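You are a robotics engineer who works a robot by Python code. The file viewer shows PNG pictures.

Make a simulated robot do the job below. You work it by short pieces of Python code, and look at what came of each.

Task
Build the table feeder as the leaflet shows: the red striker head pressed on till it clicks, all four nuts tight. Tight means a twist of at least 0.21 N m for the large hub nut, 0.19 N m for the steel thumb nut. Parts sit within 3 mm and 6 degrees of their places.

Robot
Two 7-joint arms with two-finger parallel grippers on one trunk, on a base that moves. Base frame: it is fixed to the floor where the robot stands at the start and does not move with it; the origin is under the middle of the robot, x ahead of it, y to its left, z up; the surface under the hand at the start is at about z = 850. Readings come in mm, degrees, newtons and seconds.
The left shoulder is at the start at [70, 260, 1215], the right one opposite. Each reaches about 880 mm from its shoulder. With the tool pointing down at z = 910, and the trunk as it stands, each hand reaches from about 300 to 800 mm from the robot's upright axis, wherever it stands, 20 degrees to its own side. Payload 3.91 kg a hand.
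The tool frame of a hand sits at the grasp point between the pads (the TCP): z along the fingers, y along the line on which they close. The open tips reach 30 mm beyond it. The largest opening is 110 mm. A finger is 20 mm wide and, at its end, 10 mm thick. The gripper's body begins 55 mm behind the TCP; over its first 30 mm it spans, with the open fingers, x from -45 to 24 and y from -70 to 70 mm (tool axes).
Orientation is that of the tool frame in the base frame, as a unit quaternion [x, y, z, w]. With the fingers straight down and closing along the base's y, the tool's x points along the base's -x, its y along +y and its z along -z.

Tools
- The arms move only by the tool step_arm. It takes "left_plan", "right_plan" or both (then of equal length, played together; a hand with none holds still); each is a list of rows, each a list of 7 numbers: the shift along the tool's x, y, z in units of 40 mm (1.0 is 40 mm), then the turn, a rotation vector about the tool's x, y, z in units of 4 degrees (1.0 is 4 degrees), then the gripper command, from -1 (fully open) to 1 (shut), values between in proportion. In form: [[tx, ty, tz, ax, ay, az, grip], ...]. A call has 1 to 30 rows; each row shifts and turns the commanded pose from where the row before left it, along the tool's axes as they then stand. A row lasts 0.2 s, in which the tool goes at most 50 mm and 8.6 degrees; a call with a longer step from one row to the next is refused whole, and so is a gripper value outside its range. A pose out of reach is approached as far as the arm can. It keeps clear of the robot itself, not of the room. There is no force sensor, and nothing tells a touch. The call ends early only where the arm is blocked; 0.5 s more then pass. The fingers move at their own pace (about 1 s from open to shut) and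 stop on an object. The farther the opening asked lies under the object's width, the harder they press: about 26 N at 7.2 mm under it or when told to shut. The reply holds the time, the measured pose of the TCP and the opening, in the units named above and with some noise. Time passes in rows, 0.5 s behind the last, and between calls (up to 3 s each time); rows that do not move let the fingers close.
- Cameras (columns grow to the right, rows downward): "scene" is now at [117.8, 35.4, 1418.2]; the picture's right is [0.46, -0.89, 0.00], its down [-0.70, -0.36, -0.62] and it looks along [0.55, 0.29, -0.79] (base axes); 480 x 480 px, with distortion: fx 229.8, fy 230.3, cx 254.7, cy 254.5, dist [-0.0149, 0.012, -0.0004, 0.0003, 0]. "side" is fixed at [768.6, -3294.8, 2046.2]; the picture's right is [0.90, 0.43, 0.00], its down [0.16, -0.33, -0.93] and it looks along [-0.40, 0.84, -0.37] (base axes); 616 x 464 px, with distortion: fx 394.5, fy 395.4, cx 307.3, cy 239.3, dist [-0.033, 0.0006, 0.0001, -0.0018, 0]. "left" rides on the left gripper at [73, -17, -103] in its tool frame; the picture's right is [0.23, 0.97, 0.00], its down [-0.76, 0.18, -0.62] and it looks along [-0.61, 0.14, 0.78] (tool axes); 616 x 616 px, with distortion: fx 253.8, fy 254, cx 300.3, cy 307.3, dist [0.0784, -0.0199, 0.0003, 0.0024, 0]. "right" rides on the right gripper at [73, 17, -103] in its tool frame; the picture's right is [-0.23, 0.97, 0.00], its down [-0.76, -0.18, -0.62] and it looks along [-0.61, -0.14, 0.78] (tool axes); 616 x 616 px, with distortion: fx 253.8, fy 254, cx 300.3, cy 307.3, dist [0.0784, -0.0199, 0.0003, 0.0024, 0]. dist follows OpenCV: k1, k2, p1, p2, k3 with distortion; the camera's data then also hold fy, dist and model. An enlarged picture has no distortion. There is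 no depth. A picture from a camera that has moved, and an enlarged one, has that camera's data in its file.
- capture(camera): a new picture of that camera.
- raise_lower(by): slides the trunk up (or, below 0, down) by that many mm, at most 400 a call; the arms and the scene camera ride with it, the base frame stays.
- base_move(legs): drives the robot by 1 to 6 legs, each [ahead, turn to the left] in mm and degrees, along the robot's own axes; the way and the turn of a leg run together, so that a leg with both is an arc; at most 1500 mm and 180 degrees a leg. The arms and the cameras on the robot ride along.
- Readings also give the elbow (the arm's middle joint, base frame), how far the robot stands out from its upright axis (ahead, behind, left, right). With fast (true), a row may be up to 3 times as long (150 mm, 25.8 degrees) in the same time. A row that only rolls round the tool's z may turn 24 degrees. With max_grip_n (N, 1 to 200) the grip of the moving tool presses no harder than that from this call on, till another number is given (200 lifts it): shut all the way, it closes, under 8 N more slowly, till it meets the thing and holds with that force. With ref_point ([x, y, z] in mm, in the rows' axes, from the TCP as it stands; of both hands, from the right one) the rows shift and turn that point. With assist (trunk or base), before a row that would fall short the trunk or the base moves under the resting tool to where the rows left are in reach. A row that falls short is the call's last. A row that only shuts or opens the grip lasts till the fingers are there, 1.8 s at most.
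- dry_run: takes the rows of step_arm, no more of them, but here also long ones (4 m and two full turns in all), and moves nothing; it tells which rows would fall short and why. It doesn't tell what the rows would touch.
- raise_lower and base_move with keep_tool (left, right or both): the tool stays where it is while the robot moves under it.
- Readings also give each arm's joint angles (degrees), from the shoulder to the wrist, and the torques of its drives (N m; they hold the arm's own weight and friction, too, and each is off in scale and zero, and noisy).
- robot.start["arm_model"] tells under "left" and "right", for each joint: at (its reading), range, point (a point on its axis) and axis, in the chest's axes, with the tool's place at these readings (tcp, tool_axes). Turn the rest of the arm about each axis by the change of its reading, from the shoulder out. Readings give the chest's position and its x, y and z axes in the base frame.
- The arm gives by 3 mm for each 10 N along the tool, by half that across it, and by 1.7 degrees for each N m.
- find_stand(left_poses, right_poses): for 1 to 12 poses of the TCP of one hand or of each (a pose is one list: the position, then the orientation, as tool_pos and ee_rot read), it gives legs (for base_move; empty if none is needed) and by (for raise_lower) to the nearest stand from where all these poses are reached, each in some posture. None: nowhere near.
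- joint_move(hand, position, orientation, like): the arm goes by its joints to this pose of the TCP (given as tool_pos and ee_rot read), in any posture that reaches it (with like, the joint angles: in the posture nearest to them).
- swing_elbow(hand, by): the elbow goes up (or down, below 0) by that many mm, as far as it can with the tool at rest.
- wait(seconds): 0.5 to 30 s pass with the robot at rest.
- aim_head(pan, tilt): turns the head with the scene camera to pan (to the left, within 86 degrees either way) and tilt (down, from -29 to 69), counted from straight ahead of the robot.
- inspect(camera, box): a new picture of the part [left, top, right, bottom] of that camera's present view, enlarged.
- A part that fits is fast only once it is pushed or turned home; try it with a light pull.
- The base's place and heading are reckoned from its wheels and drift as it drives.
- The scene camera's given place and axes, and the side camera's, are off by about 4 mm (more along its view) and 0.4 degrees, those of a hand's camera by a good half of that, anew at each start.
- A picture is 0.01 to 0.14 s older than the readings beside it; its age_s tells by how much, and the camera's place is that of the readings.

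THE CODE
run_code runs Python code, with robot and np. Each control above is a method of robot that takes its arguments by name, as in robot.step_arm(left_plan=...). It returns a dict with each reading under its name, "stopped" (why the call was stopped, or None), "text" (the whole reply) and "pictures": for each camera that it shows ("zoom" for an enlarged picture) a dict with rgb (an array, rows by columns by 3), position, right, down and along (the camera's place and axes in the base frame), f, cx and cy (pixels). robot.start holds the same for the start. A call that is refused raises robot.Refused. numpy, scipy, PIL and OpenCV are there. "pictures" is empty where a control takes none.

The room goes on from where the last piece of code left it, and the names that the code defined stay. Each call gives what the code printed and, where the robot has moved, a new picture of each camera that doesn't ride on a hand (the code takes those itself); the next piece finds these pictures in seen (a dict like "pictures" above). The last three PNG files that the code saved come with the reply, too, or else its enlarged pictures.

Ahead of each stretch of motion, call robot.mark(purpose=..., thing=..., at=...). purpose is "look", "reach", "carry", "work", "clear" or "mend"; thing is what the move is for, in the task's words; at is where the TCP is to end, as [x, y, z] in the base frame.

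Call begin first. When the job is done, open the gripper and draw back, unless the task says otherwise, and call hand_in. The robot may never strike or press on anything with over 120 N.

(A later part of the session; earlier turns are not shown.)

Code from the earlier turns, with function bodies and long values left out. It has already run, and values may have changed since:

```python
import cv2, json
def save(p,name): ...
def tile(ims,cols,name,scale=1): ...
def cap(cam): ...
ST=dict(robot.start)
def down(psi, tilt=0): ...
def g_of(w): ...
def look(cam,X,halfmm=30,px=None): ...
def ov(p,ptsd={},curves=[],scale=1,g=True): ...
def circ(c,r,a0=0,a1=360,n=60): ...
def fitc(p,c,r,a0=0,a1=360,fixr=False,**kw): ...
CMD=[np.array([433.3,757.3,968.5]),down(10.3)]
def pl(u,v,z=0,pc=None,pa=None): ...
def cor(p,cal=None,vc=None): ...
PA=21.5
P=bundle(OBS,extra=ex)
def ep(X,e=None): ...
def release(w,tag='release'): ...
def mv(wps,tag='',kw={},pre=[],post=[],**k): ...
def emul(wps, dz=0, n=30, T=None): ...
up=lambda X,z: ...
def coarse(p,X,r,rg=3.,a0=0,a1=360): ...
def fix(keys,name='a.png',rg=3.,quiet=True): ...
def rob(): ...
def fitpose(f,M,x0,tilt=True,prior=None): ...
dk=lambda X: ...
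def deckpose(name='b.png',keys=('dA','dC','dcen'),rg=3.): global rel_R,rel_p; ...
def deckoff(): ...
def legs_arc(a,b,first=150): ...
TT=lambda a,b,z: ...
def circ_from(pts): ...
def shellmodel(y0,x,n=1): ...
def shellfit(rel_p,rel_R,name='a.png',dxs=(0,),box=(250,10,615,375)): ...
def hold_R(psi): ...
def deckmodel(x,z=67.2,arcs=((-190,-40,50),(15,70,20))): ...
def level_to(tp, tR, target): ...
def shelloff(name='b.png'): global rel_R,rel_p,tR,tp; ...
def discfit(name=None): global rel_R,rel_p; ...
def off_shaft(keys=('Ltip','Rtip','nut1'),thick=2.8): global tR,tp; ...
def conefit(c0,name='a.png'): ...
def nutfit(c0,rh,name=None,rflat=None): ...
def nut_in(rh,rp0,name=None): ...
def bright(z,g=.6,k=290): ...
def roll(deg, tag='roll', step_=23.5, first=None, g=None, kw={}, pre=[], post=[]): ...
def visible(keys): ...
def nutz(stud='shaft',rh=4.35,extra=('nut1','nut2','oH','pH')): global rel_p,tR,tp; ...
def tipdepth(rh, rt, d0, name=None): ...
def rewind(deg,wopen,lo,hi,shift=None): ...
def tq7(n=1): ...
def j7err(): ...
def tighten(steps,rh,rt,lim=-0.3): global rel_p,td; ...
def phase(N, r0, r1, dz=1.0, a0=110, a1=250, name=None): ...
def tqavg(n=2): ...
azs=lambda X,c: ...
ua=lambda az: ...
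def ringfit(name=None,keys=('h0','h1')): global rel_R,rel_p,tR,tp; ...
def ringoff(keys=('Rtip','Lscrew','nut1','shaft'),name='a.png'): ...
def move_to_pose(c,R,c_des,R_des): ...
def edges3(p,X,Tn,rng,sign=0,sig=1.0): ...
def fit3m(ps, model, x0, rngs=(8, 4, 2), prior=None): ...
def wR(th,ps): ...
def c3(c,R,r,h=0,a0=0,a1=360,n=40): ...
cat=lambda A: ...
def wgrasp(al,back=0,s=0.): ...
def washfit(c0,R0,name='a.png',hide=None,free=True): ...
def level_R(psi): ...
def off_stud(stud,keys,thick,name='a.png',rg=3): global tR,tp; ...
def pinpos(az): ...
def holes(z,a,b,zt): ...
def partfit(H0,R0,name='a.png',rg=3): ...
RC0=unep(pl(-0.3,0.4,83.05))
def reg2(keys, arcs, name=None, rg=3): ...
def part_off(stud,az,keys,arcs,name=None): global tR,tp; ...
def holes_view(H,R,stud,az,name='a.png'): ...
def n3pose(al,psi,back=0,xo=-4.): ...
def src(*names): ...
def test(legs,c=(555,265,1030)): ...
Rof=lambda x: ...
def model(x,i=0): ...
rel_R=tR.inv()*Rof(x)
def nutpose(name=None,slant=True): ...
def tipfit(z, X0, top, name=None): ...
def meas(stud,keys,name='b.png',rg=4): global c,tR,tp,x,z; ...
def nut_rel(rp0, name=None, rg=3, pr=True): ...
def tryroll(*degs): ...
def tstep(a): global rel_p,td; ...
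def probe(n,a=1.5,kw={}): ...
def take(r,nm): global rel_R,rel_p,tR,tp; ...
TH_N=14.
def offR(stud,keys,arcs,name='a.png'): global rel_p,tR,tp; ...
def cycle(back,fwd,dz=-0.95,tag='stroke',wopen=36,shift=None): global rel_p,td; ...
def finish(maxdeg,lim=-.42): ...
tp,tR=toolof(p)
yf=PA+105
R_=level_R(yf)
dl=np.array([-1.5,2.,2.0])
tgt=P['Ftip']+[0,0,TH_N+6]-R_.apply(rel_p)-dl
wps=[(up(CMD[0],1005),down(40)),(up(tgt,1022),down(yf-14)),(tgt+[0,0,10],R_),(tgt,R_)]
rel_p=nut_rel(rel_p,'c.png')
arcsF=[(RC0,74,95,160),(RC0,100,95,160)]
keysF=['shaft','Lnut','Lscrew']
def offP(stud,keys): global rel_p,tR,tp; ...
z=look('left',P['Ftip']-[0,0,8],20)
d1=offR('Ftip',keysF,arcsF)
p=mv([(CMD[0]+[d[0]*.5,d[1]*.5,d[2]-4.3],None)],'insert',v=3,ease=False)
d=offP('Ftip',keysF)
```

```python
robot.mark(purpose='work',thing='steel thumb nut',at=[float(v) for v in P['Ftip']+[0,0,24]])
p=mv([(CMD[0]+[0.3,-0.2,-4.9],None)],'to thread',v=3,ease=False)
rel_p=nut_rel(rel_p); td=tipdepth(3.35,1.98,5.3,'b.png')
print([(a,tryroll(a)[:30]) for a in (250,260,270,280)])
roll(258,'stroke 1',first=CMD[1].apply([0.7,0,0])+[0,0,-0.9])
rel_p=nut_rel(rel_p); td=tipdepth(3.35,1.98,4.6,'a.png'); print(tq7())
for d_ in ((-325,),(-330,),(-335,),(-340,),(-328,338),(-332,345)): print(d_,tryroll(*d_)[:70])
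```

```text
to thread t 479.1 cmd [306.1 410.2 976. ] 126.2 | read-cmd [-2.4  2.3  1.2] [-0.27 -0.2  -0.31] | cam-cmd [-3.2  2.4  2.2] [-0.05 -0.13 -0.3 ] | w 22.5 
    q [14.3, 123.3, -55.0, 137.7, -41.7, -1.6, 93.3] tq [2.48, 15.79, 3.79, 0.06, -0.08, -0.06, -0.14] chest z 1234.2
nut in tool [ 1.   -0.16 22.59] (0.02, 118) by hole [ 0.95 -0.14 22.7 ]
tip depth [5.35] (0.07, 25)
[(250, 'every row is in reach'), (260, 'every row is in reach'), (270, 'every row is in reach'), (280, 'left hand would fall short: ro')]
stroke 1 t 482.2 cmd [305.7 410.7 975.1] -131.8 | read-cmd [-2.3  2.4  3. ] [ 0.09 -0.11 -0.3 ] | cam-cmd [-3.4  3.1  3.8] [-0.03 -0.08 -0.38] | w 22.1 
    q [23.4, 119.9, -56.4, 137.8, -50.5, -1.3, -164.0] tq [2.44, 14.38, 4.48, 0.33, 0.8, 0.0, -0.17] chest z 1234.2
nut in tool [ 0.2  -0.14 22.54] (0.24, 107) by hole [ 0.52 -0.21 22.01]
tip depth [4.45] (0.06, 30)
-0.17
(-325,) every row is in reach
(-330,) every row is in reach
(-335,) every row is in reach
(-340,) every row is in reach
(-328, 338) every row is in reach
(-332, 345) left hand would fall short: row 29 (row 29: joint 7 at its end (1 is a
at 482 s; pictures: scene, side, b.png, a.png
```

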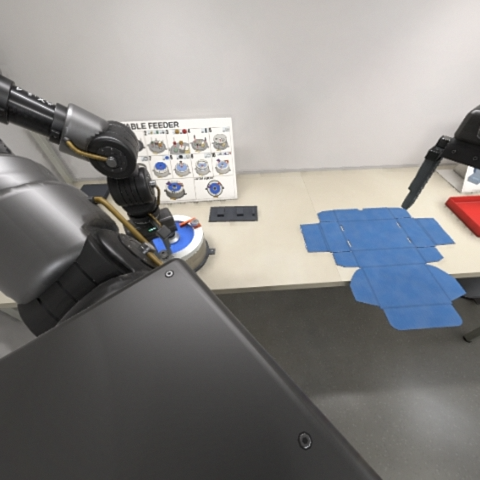

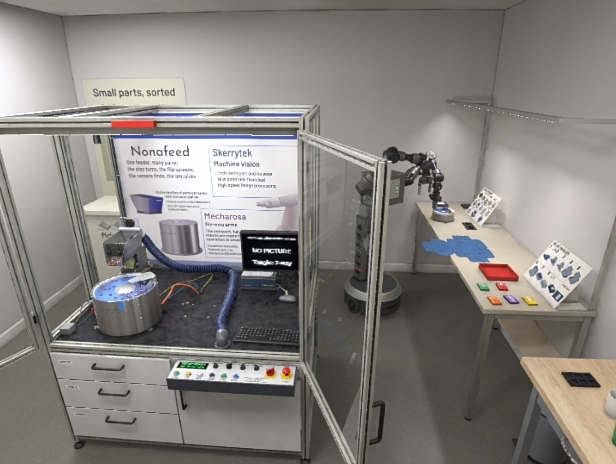

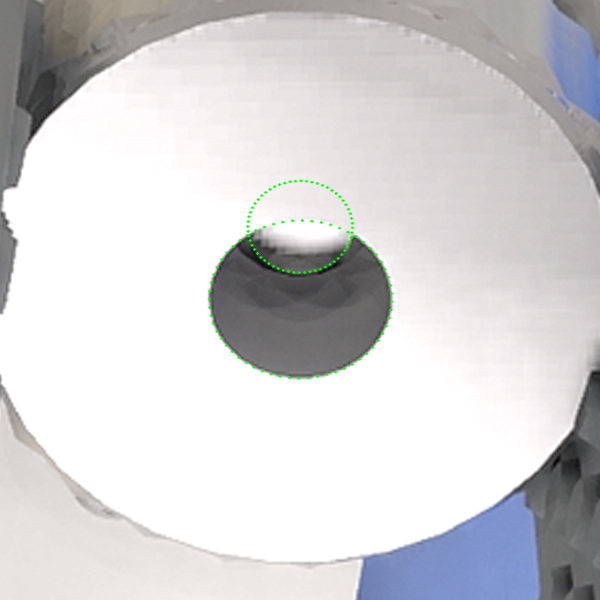

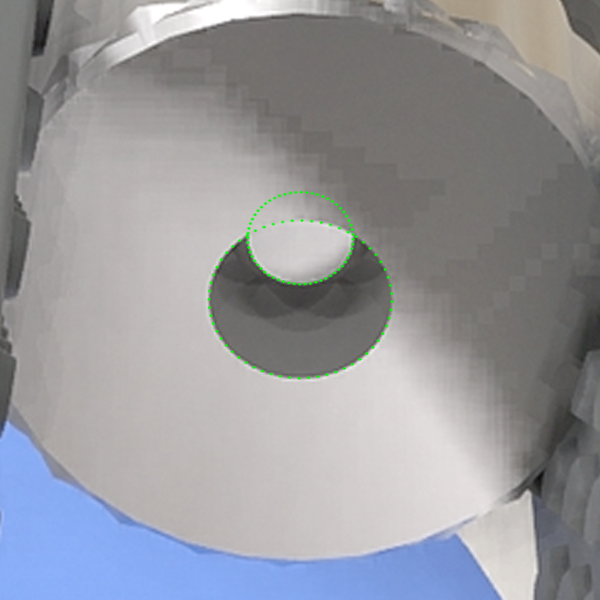

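```python
cycle(325,325,dz=0,tag='stroke 2')
assert 3.2<td<3.8 and tq7()>-.25
cycle(325,325,dz=-0.6,tag='stroke 3')
assert td<2.9 and tq7()>-.25
cycle(325,325,dz=-0.9,tag='stroke 4')
```

```text
open t 482.7 cmd [305.7 410.7 975.1] -131.8 | read-cmd [-1.1  2.6  0.4] [-0.06 -0.05 -0.56] | cam-cmd [-2.1  1.4  2. ] [-0.05 -0.06 -0.51] | w 36.1 
    q [23.3, 119.6, -56.4, 137.8, -50.5, -1.5, -164.0] tq [1.88, 15.95, 4.67, 0.05, -0.12, 0.1, -0.07] chest z 1233.4
back t 486.1 cmd [305.7 410.7 975.1] -166.8 | read-cmd [-1.3  3.1  0.8] [ 0.06 -0.15 -0.23] | cam-cmd [-1.8  0.9  0.5] [ 0.1  -0.03 -0.27] | w 36.1 
    q [11.5, 123.8, -54.5, 137.5, -39.6, -2.0, 160.2] tq [2.35, 15.93, 3.41, 0.1, 0.01, -0.06, -0.06] chest z 1233.4
nut in tool [ 1.25 -0.05 20.76] (0.22, 104) by hole [ 1.55 -0.13 20.28]
close t 486.9 cmd [305.7 410.7 975.1] -166.8 | read-cmd [-2.8  2.9  1.7] [ 0.15  0.09 -0.35] | cam-cmd [-2.6  1.1  1.3] [ 0.04  0.01 -0.27] | w 22.5 
    q [11.4, 123.9, -54.2, 137.6, -39.8, -2.0, 160.5] tq [2.79, 15.39, 4.7, 0.35, 0.67, 0.13, -0.13] chest z 1234.4
nut in tool [ 0.42 -0.15 21.35] (0.2, 101) by hole [ 0.69 -0.21 20.93]
stroke 2 t 490.3 cmd [305.7 410.7 975.1] -131.8 | read-cmd [-2.9  2.6 -0. ] [ 0.04 -0.   -0.3 ] | cam-cmd [-2.1  3.1  0.2] [-0.01  0.05 -0.3 ] | w 21.6 
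    q [22.5, 119.8, -56.4, 137.7, -49.8, -1.6, -164.1] tq [3.45, 16.12, 5.82, -0.27, 0.82, -0.4, -0.1] chest z 1234.6
nut in tool [ 0.38 -0.13 21.53] (0.23, 112) by hole [ 0.74 -0.22 20.95]
tip depth [3.59] (0.14, 30)
tq7 -0.1
open t 491.5 cmd [305.7 410.7 975.1] -131.8 | read-cmd [-0.4  2.5  0.1] [-0.01  0.1  -0.41] | cam-cmd [-1.7  2.   0.8] [-0.02 -0.02 -0.37] | w 35.7 
    q [22.5, 119.8, -56.2, 137.7, -49.9, -1.5, -164.1] tq [1.8, 15.33, 4.07, -0.05, -0.05, 0.0, -0.15] chest z 1234.6
back t 494.9 cmd [305.7 410.7 975.1] -166.8 | read-cmd [-1.9  2.5  0.9] [ 0.16 -0.02 -0.12] | cam-cmd [-2.6  0.7 -0. ] [ 0.15  0.05 -0.04] | w 35.7 
    q [11.4, 123.6, -54.2, 137.6, -39.8, -2.2, 160.7] tq [2.44, 15.96, 3.27, -0.18, -0.02, 0.0, -0.11] chest z 1234.5
nut in tool [ 0.75  0.9  21.33] (0.22, 104) by hole [ 1.06  0.81 20.83]
close t 495.7 cmd [305.7 410.7 975.1] -166.8 | read-cmd [-1.8  2.2 -0.2] [ 0.26  0.1  -0.11] | cam-cmd [-3.1  3.1  0.9] [ 0.13  0.07 -0.07] | w 22.8 
    q [11.4, 123.8, -54.2, 137.6, -39.9, -2.1, 160.7] tq [2.52, 16.23, 4.57, 0.79, 0.29, 0.14, -0.03] chest z 1234.5
nut in tool [ 0.87 -0.13 21.82] (0.23, 106) by hole [ 1.17 -0.2  21.34]
stroke 3 t 499.2 cmd [305.7 410.7 974.5] -131.8 | read-cmd [-3.   2.7  0.1] [-0.02 -0.15 -0.66] | cam-cmd [-4.2  2.   1.4] [-0.13 -0.21 -0.76] | w 21.8 
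    q [22.6, 120.0, -56.6, 138.0, -49.6, -1.8, -164.5] tq [2.94, 17.28, 5.99, -1.08, 0.01, -0.47, -0.15] chest z 1234.0
nut in tool [-0.61 -0.13 21.99] (0.2, 108) by hole [-0.3  -0.2  21.48]
tip depth [2.75] (0.11, 30)
tq7 -0.15
open t 500.1 cmd [305.7 410.7 974.5] -131.8 | read-cmd [-3.5  2.5  1. ] [-0.02 -0.15 -0.15] | cam-cmd [-2.7  1.9  1.8] [-0.03 -0.12 -0.31] | w 36.0 
    q [22.6, 120.1, -56.5, 137.9, -49.6, -1.6, -164.1] tq [1.52, 15.3, 4.58, 0.67, -0.03, -0.02, -0.04] chest z 1234.0
back t 503.5 cmd [305.7 410.7 974.5] -166.8 | read-cmd [-1.7  1.8 -0. ] [-0.06 -0.05 -0.35] | cam-cmd [-2.1  2.8  2.1] [ 0.01 -0.04 -0.09] | w 36.0 
    q [11.7, 123.6, -54.6, 137.5, -39.7, -2.2, 160.4] tq [2.68, 16.9, 4.11, 0.31, 0.0, 0.01, -0.14] chest z 1233.9
nut in tool [ 0.94  0.57 21.69] (0.22, 109) by hole [ 1.24  0.49 21.22]
close t 504.3 cmd [305.7 410.7 974.5] -166.8 | read-cmd [-2.6  2.8  1.4] [ 0.05 -0.04 -0.23] | cam-cmd [-3.7  2.7  1.9] [-0.01 -0.06 -0.18] | w 22.9 
    q [11.7, 123.7, -54.4, 137.6, -39.9, -2.1, 160.6] tq [3.28, 15.34, 4.47, -0.05, 0.74, 0.17, -0.15] chest z 1234.8
nut in tool [ 0.29 -0.15 22.45] (0.2, 109) by hole [ 0.59 -0.22 21.98]
stroke 4 t 507.8 cmd [305.7 410.7 973.6] -131.8 | read-cmd [-2.9  3.8  1.4] [-0.06 -0.05 -0.56] | cam-cmd [-2.7  2.9  0.6] [-0.01 -0.06 -0.65] | w 22.8 
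    q [22.9, 119.7, -56.6, 137.8, -50.0, -1.7, -164.4] tq [2.43, 14.21, 5.73, 0.75, 0.53, 0.09, -0.03] chest z 1234.3
nut in tool [ 0.25 -0.13 22.58] (0.19, 113) by hole [ 0.46 -0.18 22.23]
tip depth [1.83] (0.12, 30)
tq7 -0.03
at 508 s; pictures: scene, side, a.png
```

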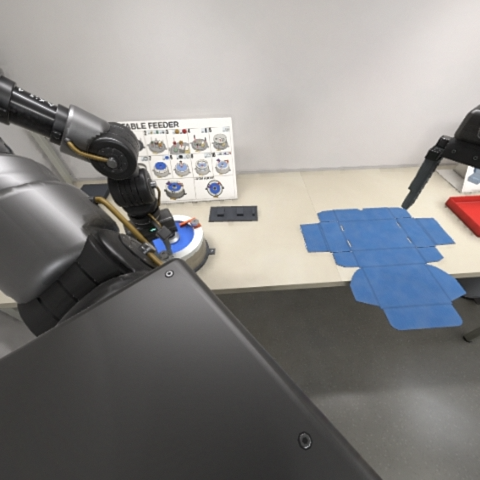

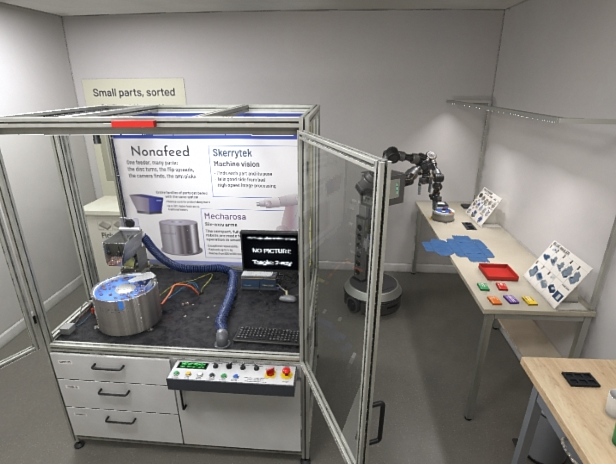

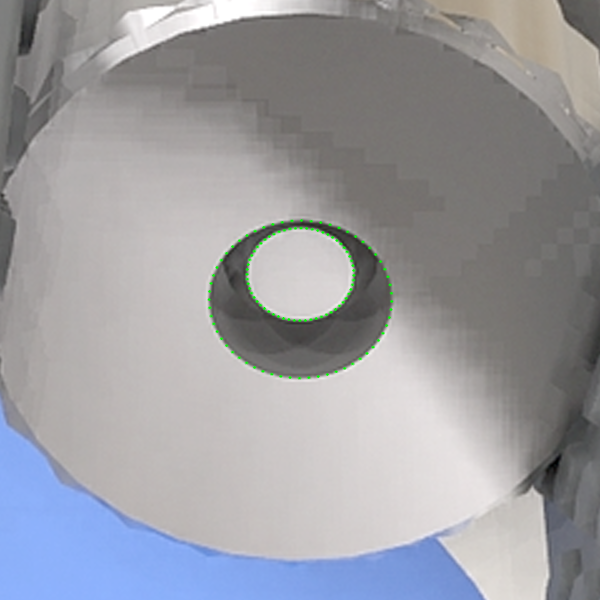

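```python
cycle(295,208,dz=-0.4,tag='stroke 5')
print(finish(86))
```

```text
open t 508.6 cmd [305.7 410.7 973.6] -131.8 | read-cmd [-1.7  1.5  1.7] [-0.02 -0.15 -0.2 ] | cam-cmd [-3.   2.3  1.3] [-0.07 -0.12 -0.16] | w 35.8 
    q [22.8, 119.6, -56.4, 137.8, -50.1, -1.7, -163.8] tq [1.64, 15.41, 4.52, 0.0, -0.17, 0.17, 0.03] chest z 1232.9
back t 512.0 cmd [305.7 410.7 973.6] 163.2 | read-cmd [-1.5  2.7  0.4] [ 0.02 -0.29 -0.23] | cam-cmd [-2.2  0.8  1. ] [-0.13 -0.18 -0.32] | w 35.8 
    q [12.9, 123.2, -55.1, 137.6, -40.5, -2.4, 130.1] tq [2.35, 17.16, 4.25, -0.15, -0.17, 0.15, -0.13] chest z 1233.0
nut in tool [ 1.05 -0.49 22.  ] (0.22, 108) by hole [ 1.16 -0.52 21.82]
close t 512.8 cmd [305.7 410.7 973.6] 163.2 | read-cmd [-2.3  2.   2. ] [ 0.13 -0.31 -0.23] | cam-cmd [-2.3  1.7  3.4] [ 0.13 -0.16 -0.19] | w 22.7 
    q [12.7, 123.2, -54.7, 137.7, -40.8, -2.5, 130.6] tq [2.38, 15.93, 3.75, 0.83, 0.27, 0.26, -0.14] chest z 1233.0
nut in tool [ 0.79 -0.12 22.82] (0.01, 110) by hole [ 0.95 -0.16 22.55]
stroke 5 t 515.5 cmd [305.7 410.7 973.2] -44.8 | read-cmd [-2.7  3.8  0.2] [-0.02  0.06 -0.13] | cam-cmd [-4.   3.   2.2] [-0.04  0.16 -0.15] | w 22.7 
    q [19.4, 120.7, -56.0, 137.5, -47.0, -1.8, -77.2] tq [2.55, 15.41, 5.59, -0.56, 0.53, -0.51, -0.16] chest z 1234.7
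nut in tool [ 0.78 -0.13 22.71] (0.22, 102) by hole [ 0.89 -0.16 22.56]
tip depth [1.25] (0.19, 30)
tq7 -0.16
turn 10 j7 -87.1 tq7 -0.22 depth 1.24 w 22.7 in tool [ 0.74 -0.13 22.71] phase (24, 1.74, 0.015)
    lag -0.26
turn 5 j7 -92.0 tq7 -0.3 depth 1.23 w 22.7 in tool [ 0.82 -0.15 22.59] phase (24, 4.13, 0.003)
    lag -0.09
turn 5 j7 -96.6 tq7 -0.31 depth 1.23 w 22.7 in tool [ 0.61 -0.1  22.95] phase (24, 0.57, 0.011)
    lag 0.25
turn 5 j7 -102.0 tq7 -0.4 depth 1.22 w 22.7 in tool [ 0.68 -0.12 22.85] phase (24, 0.86, 0.029)
    lag 0.17
turn 5 j7 -107.0 tq7 -0.46 depth 1.21 w 22.7 in tool [ 0.71 -0.13 22.76] phase (24, 3.61, 0.016)
    lag 0.09
30
at 518 s; pictures: scene, side, a.png
```

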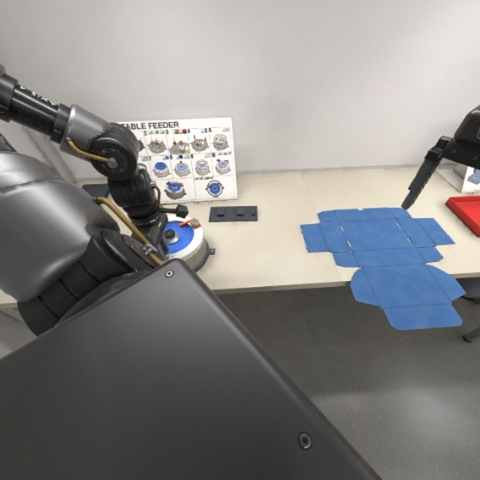

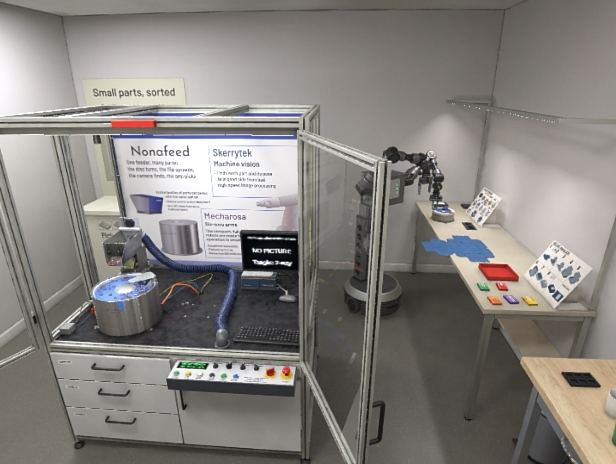

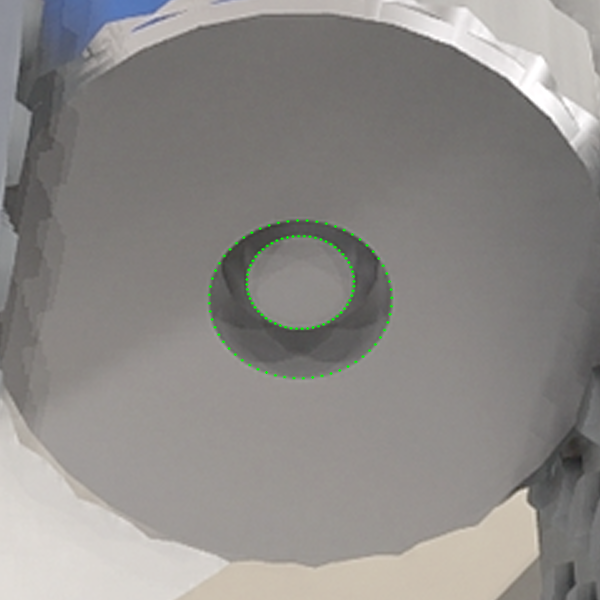

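```python
tstep(5); print(tqavg(2))
```

```text
turn 5 j7 -111.6 tq7 -0.46 depth 1.22 w 22.7 in tool [ 0.02 -0.07 22.78] phase (24, 5.23, 0.012)
(np.float64(0.269), [-0.46, -0.31, -0.28])
at 520 s; pictures: scene, side, 3265_zoom.png, 3268_zoom.png, 3271_zoom.png
```

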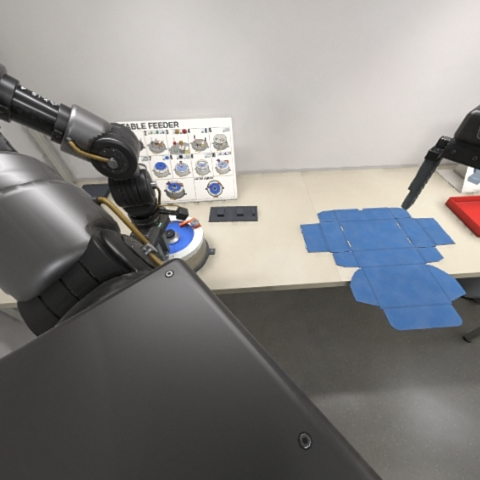

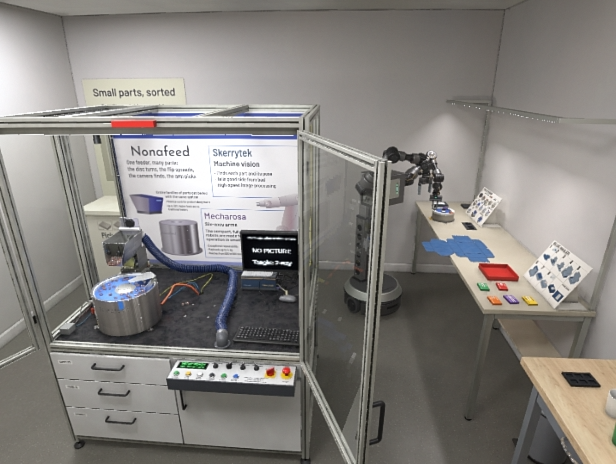

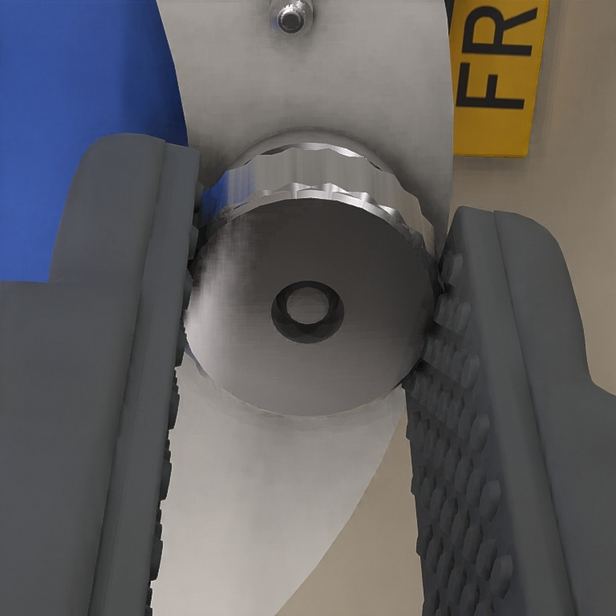

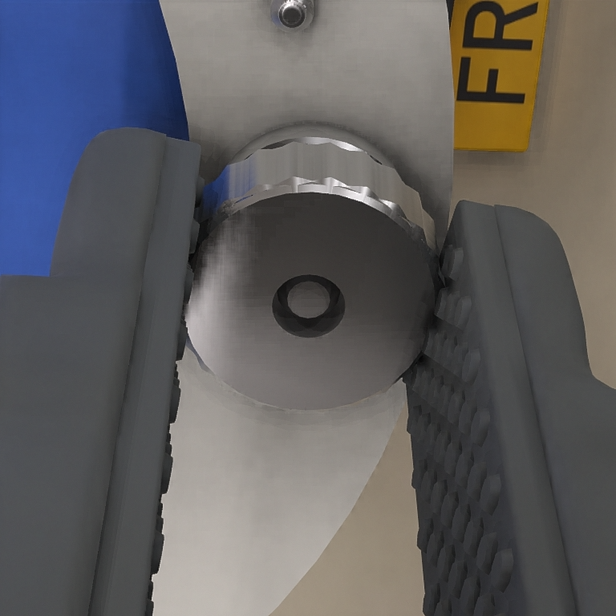

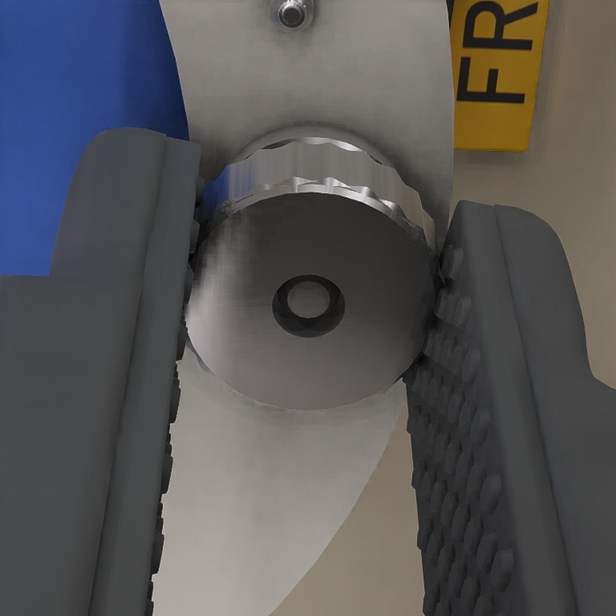

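```python
end=up(pl(0,135),1085)
wps=[(up(CMD[0],1015)+[2,4,0],None,g_of(50)),(end,None,-1.0)]
print(emul([w[:2] for w in wps]))
robot.mark(purpose='clear',thing='steel thumb nut',at=[float(v) for v in end])
release(40,'open')
p=mv(wps,'clear',blend=20)
z=look('left',pl(0,0,85),135); zs=look('scene',pl(0,0,60),150)
save(cv2.resize(z['rgb'],None,fx=1.5,fy=1.5,interpolation=cv2.INTER_CUBIC),'a.png')
zl=look('scene',TT(870,270,960),230)
tile([cv2.resize(zs['rgb'],(720,720),interpolation=cv2.INTER_CUBIC),cv2.resize(zl['rgb'],(720,720),interpolation=cv2.INTER_CUBIC)],2,'b.png')
```

```text
ok
open t 520.6 cmd [305.7 410.7 973.2] -79.8 | read-cmd [-1.7  0.6  1.2] [ 0.17  0.05 -0.39] | cam-cmd [-2.9  0.5  1.8] [ 0.14 -0.07 -0.44] | w 39.9 
    q [20.4, 120.0, -55.8, 137.7, -48.4, -2.1, -112.1] tq [2.74, 15.81, 4.49, 0.29, -0.1, -0.02, -0.11] chest z 1235.0
clear t 522.5 cmd [ 335.1  570.6 1085. ] -79.8 | read-cmd [-1.4  3.7  0.9] [-0.31  0.01 -0.55] | cam-cmd [-1.5  3.   2.3] [-0.22 -0.07 -0.56] | w 109.9 
    q [25.7, 135.5, -65.2, 109.4, -48.4, 28.7, -144.2] tq [-1.32, 17.42, 5.11, -3.34, -0.22, -0.07, -0.06] chest z 1235.1
at 523 s; pictures: scene, side, a.png, b.png
```

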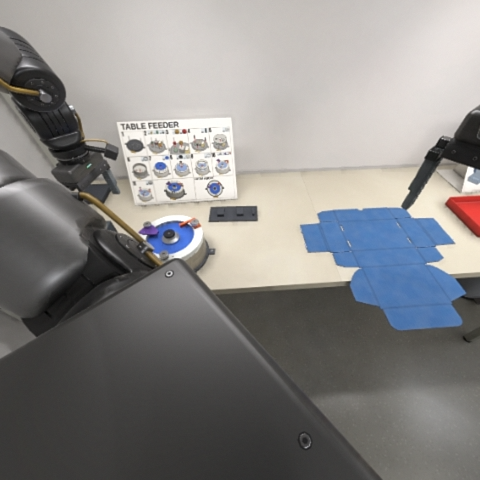

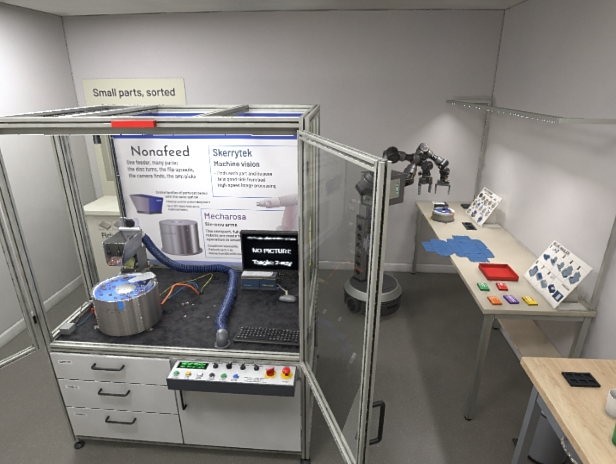

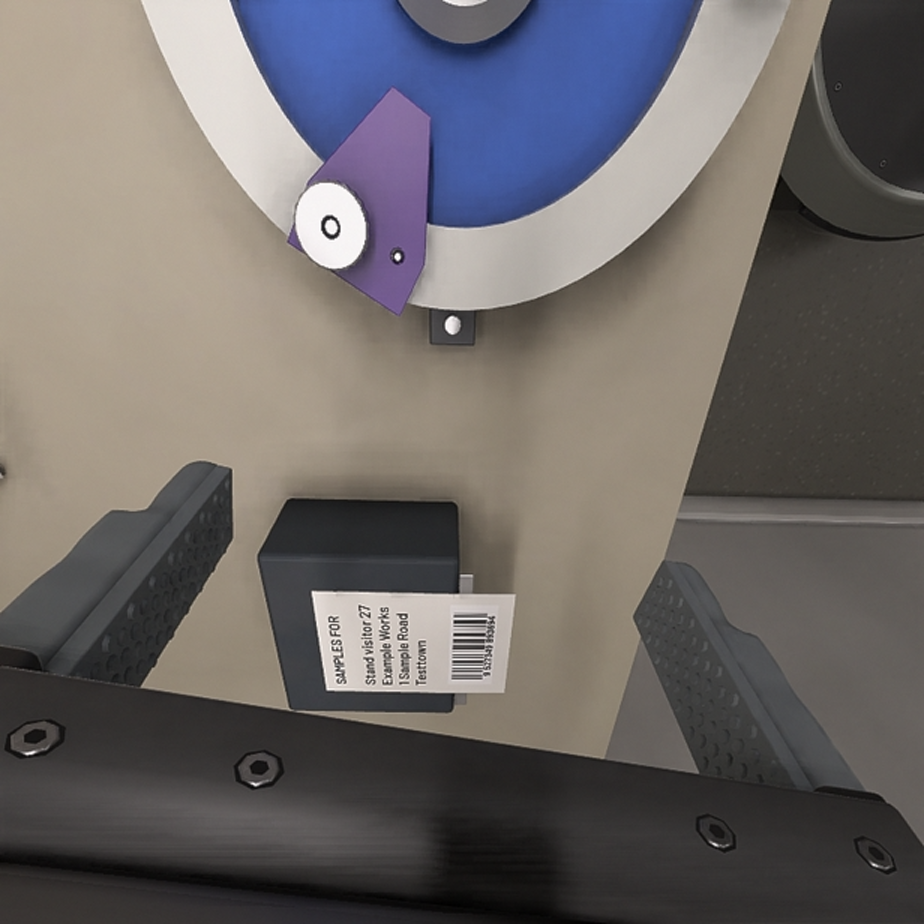

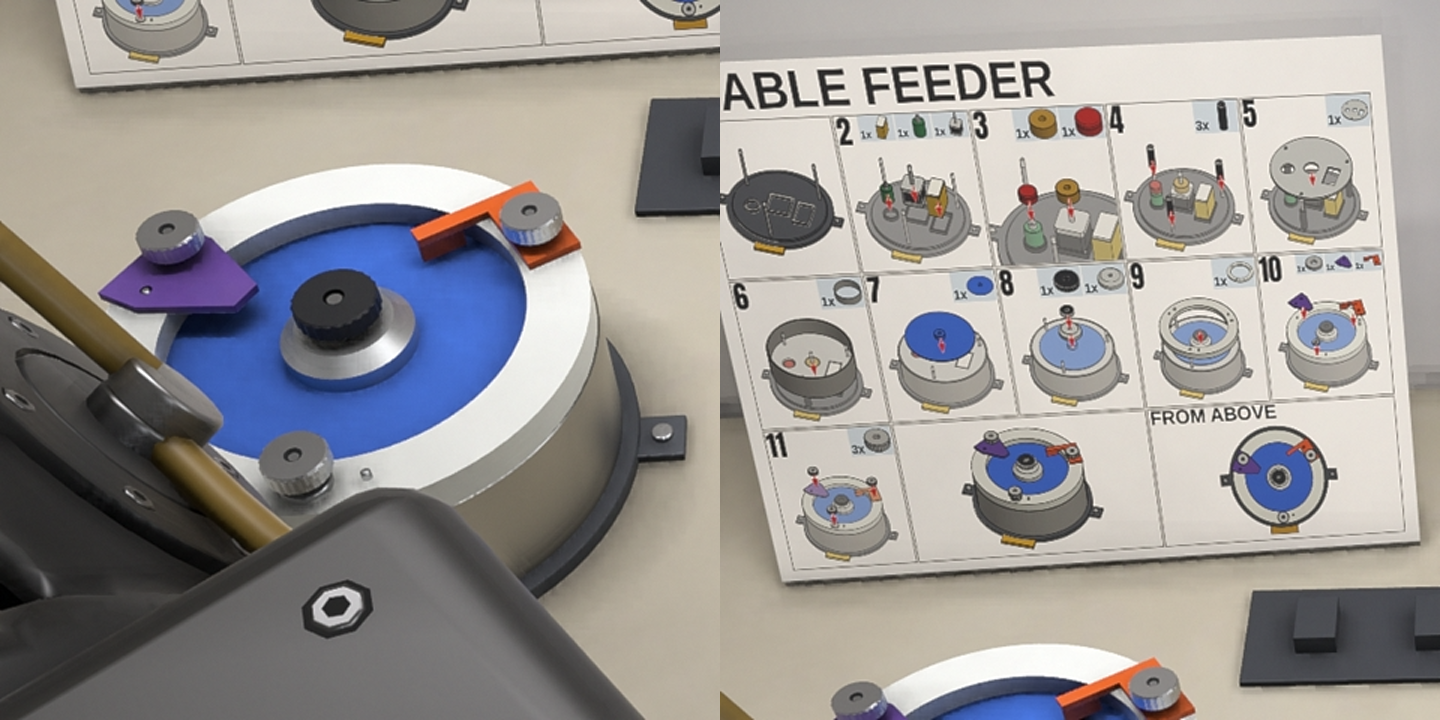

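```python
ST.update(robot.wait(seconds=1.0))
zs=look('scene',pl(0,0,80),120); pc=cor(zs)
res={}
for k,X,r_ in (('F',P['Ftip']+[0,0,1.21],3.35),('L',P['Lnut'],3.35),('R',P['Rnut'],3.35),('hub',P['shaft']+[0,0,1.2],4.35)):
    c1,_=coarse(zs,X,r_,6); c2,_,e=fitc(zs,c1,r_,fixr=True,rngs=(3,2)); res[k]=c2-X; print(k,np.round(c2-X,2),e)
m=np.mean(list(res.values()),0); print('scatter',{k:np.round(v-m,2)[:2] for k,v in res.items()})
save(ov(zs,{},[circ(ep(RC0)+m,74,n=90)[0],circ(ep(RC0)+m,100,n=120)[0]]+[circ(X+m,11.63,n=24)[0] for X in (P['Ftip']+[0,0,1.21],P['Lnut'],P['Rnut'])],2,False),'a.png')
s0=robot.start['pictures']['side']['rgb']; s1=cap('side')['rgb']
tile([cv2.resize(s0[150:330,400:600],None,fx=3,fy=3,interpolation=cv2.INTER_CUBIC),cv2.resize(s1[150:330,400:600],None,fx=3,fy=3,interpolation=cv2.INTER_CUBIC)],2,'b.png')
print(ST['left_width'],ST['right_width'],ST['left_tool_pos'],ST['right_tool_pos'])
```

```text
F [-1.34  0.04  0.  ] (0.23, 56)
L [-1.43  0.14  0.  ] (0.23, 53)
R [-1.39  0.29  0.  ] (0.2, 54)
hub [-1.27  0.86  0.  ] (0.12, 55)
scatter {'F': array([ 0.02, -0.29]), 'L': array([-0.07, -0.19]), 'R': array([-0.04, -0.04]), 'hub': array([0.09, 0.53])}
109.9 109.8 [333.9, 574.2, 1085.6] [277.2, -141.9, 1256.6]
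at 524 s; pictures: scene, side, a.png, b.png
```

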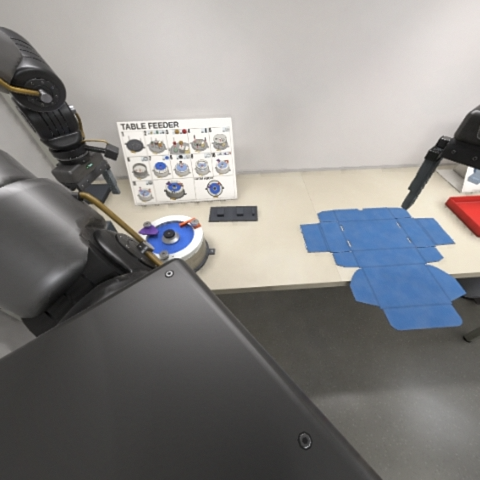

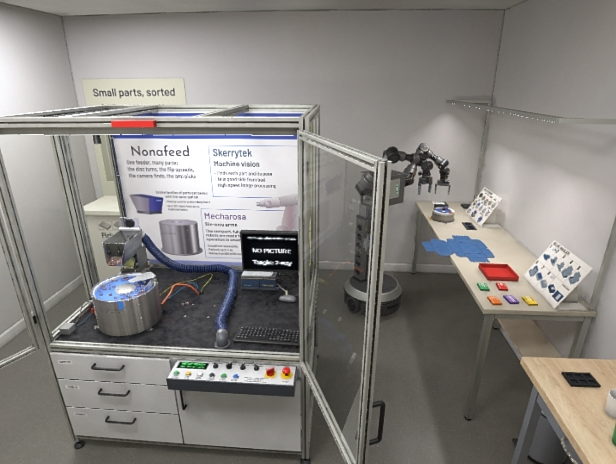

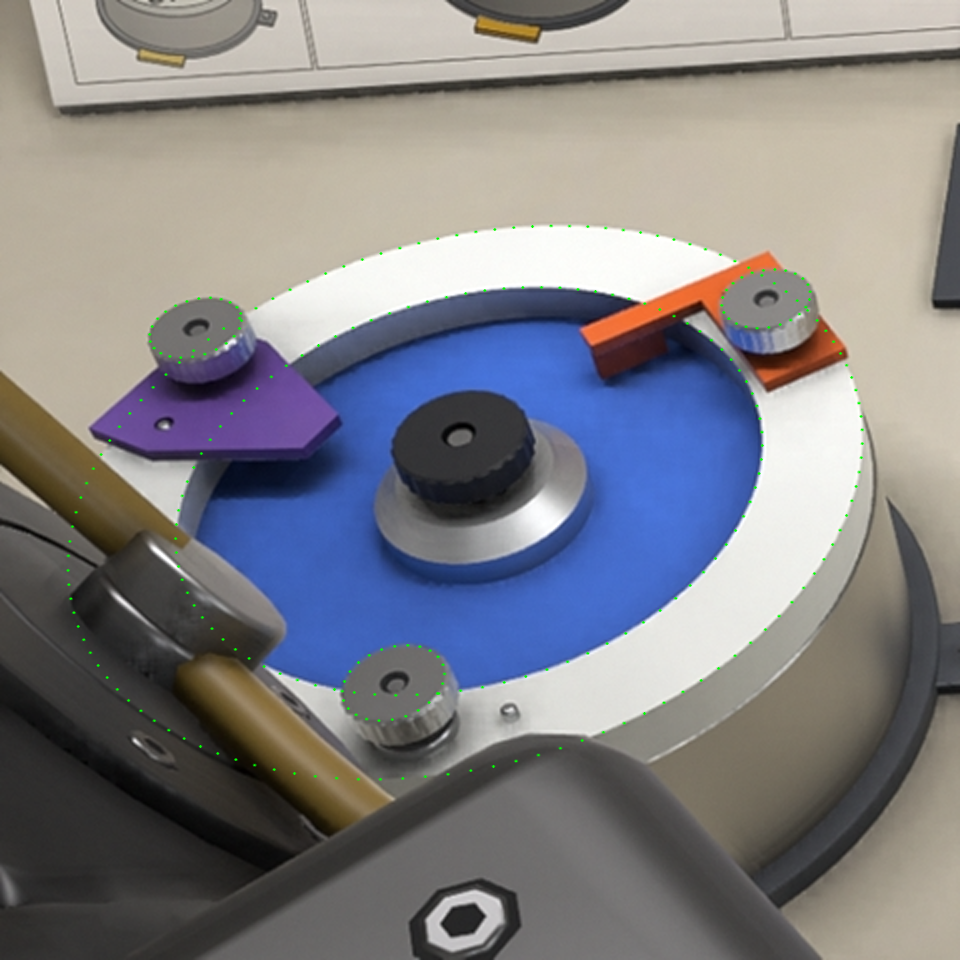

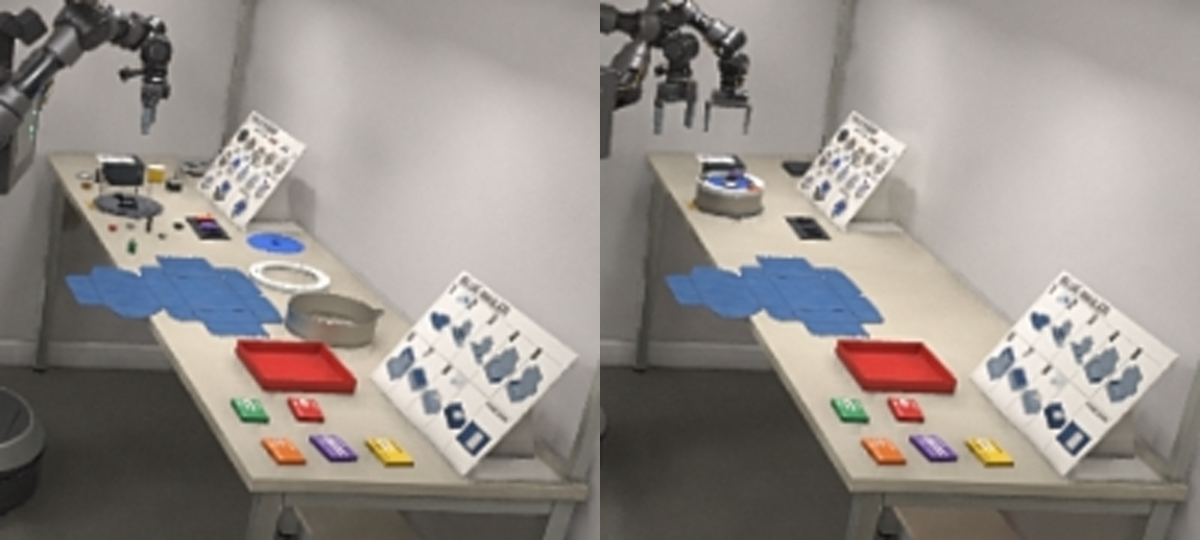

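Request:
hand_in()

```text
Handed in.
```

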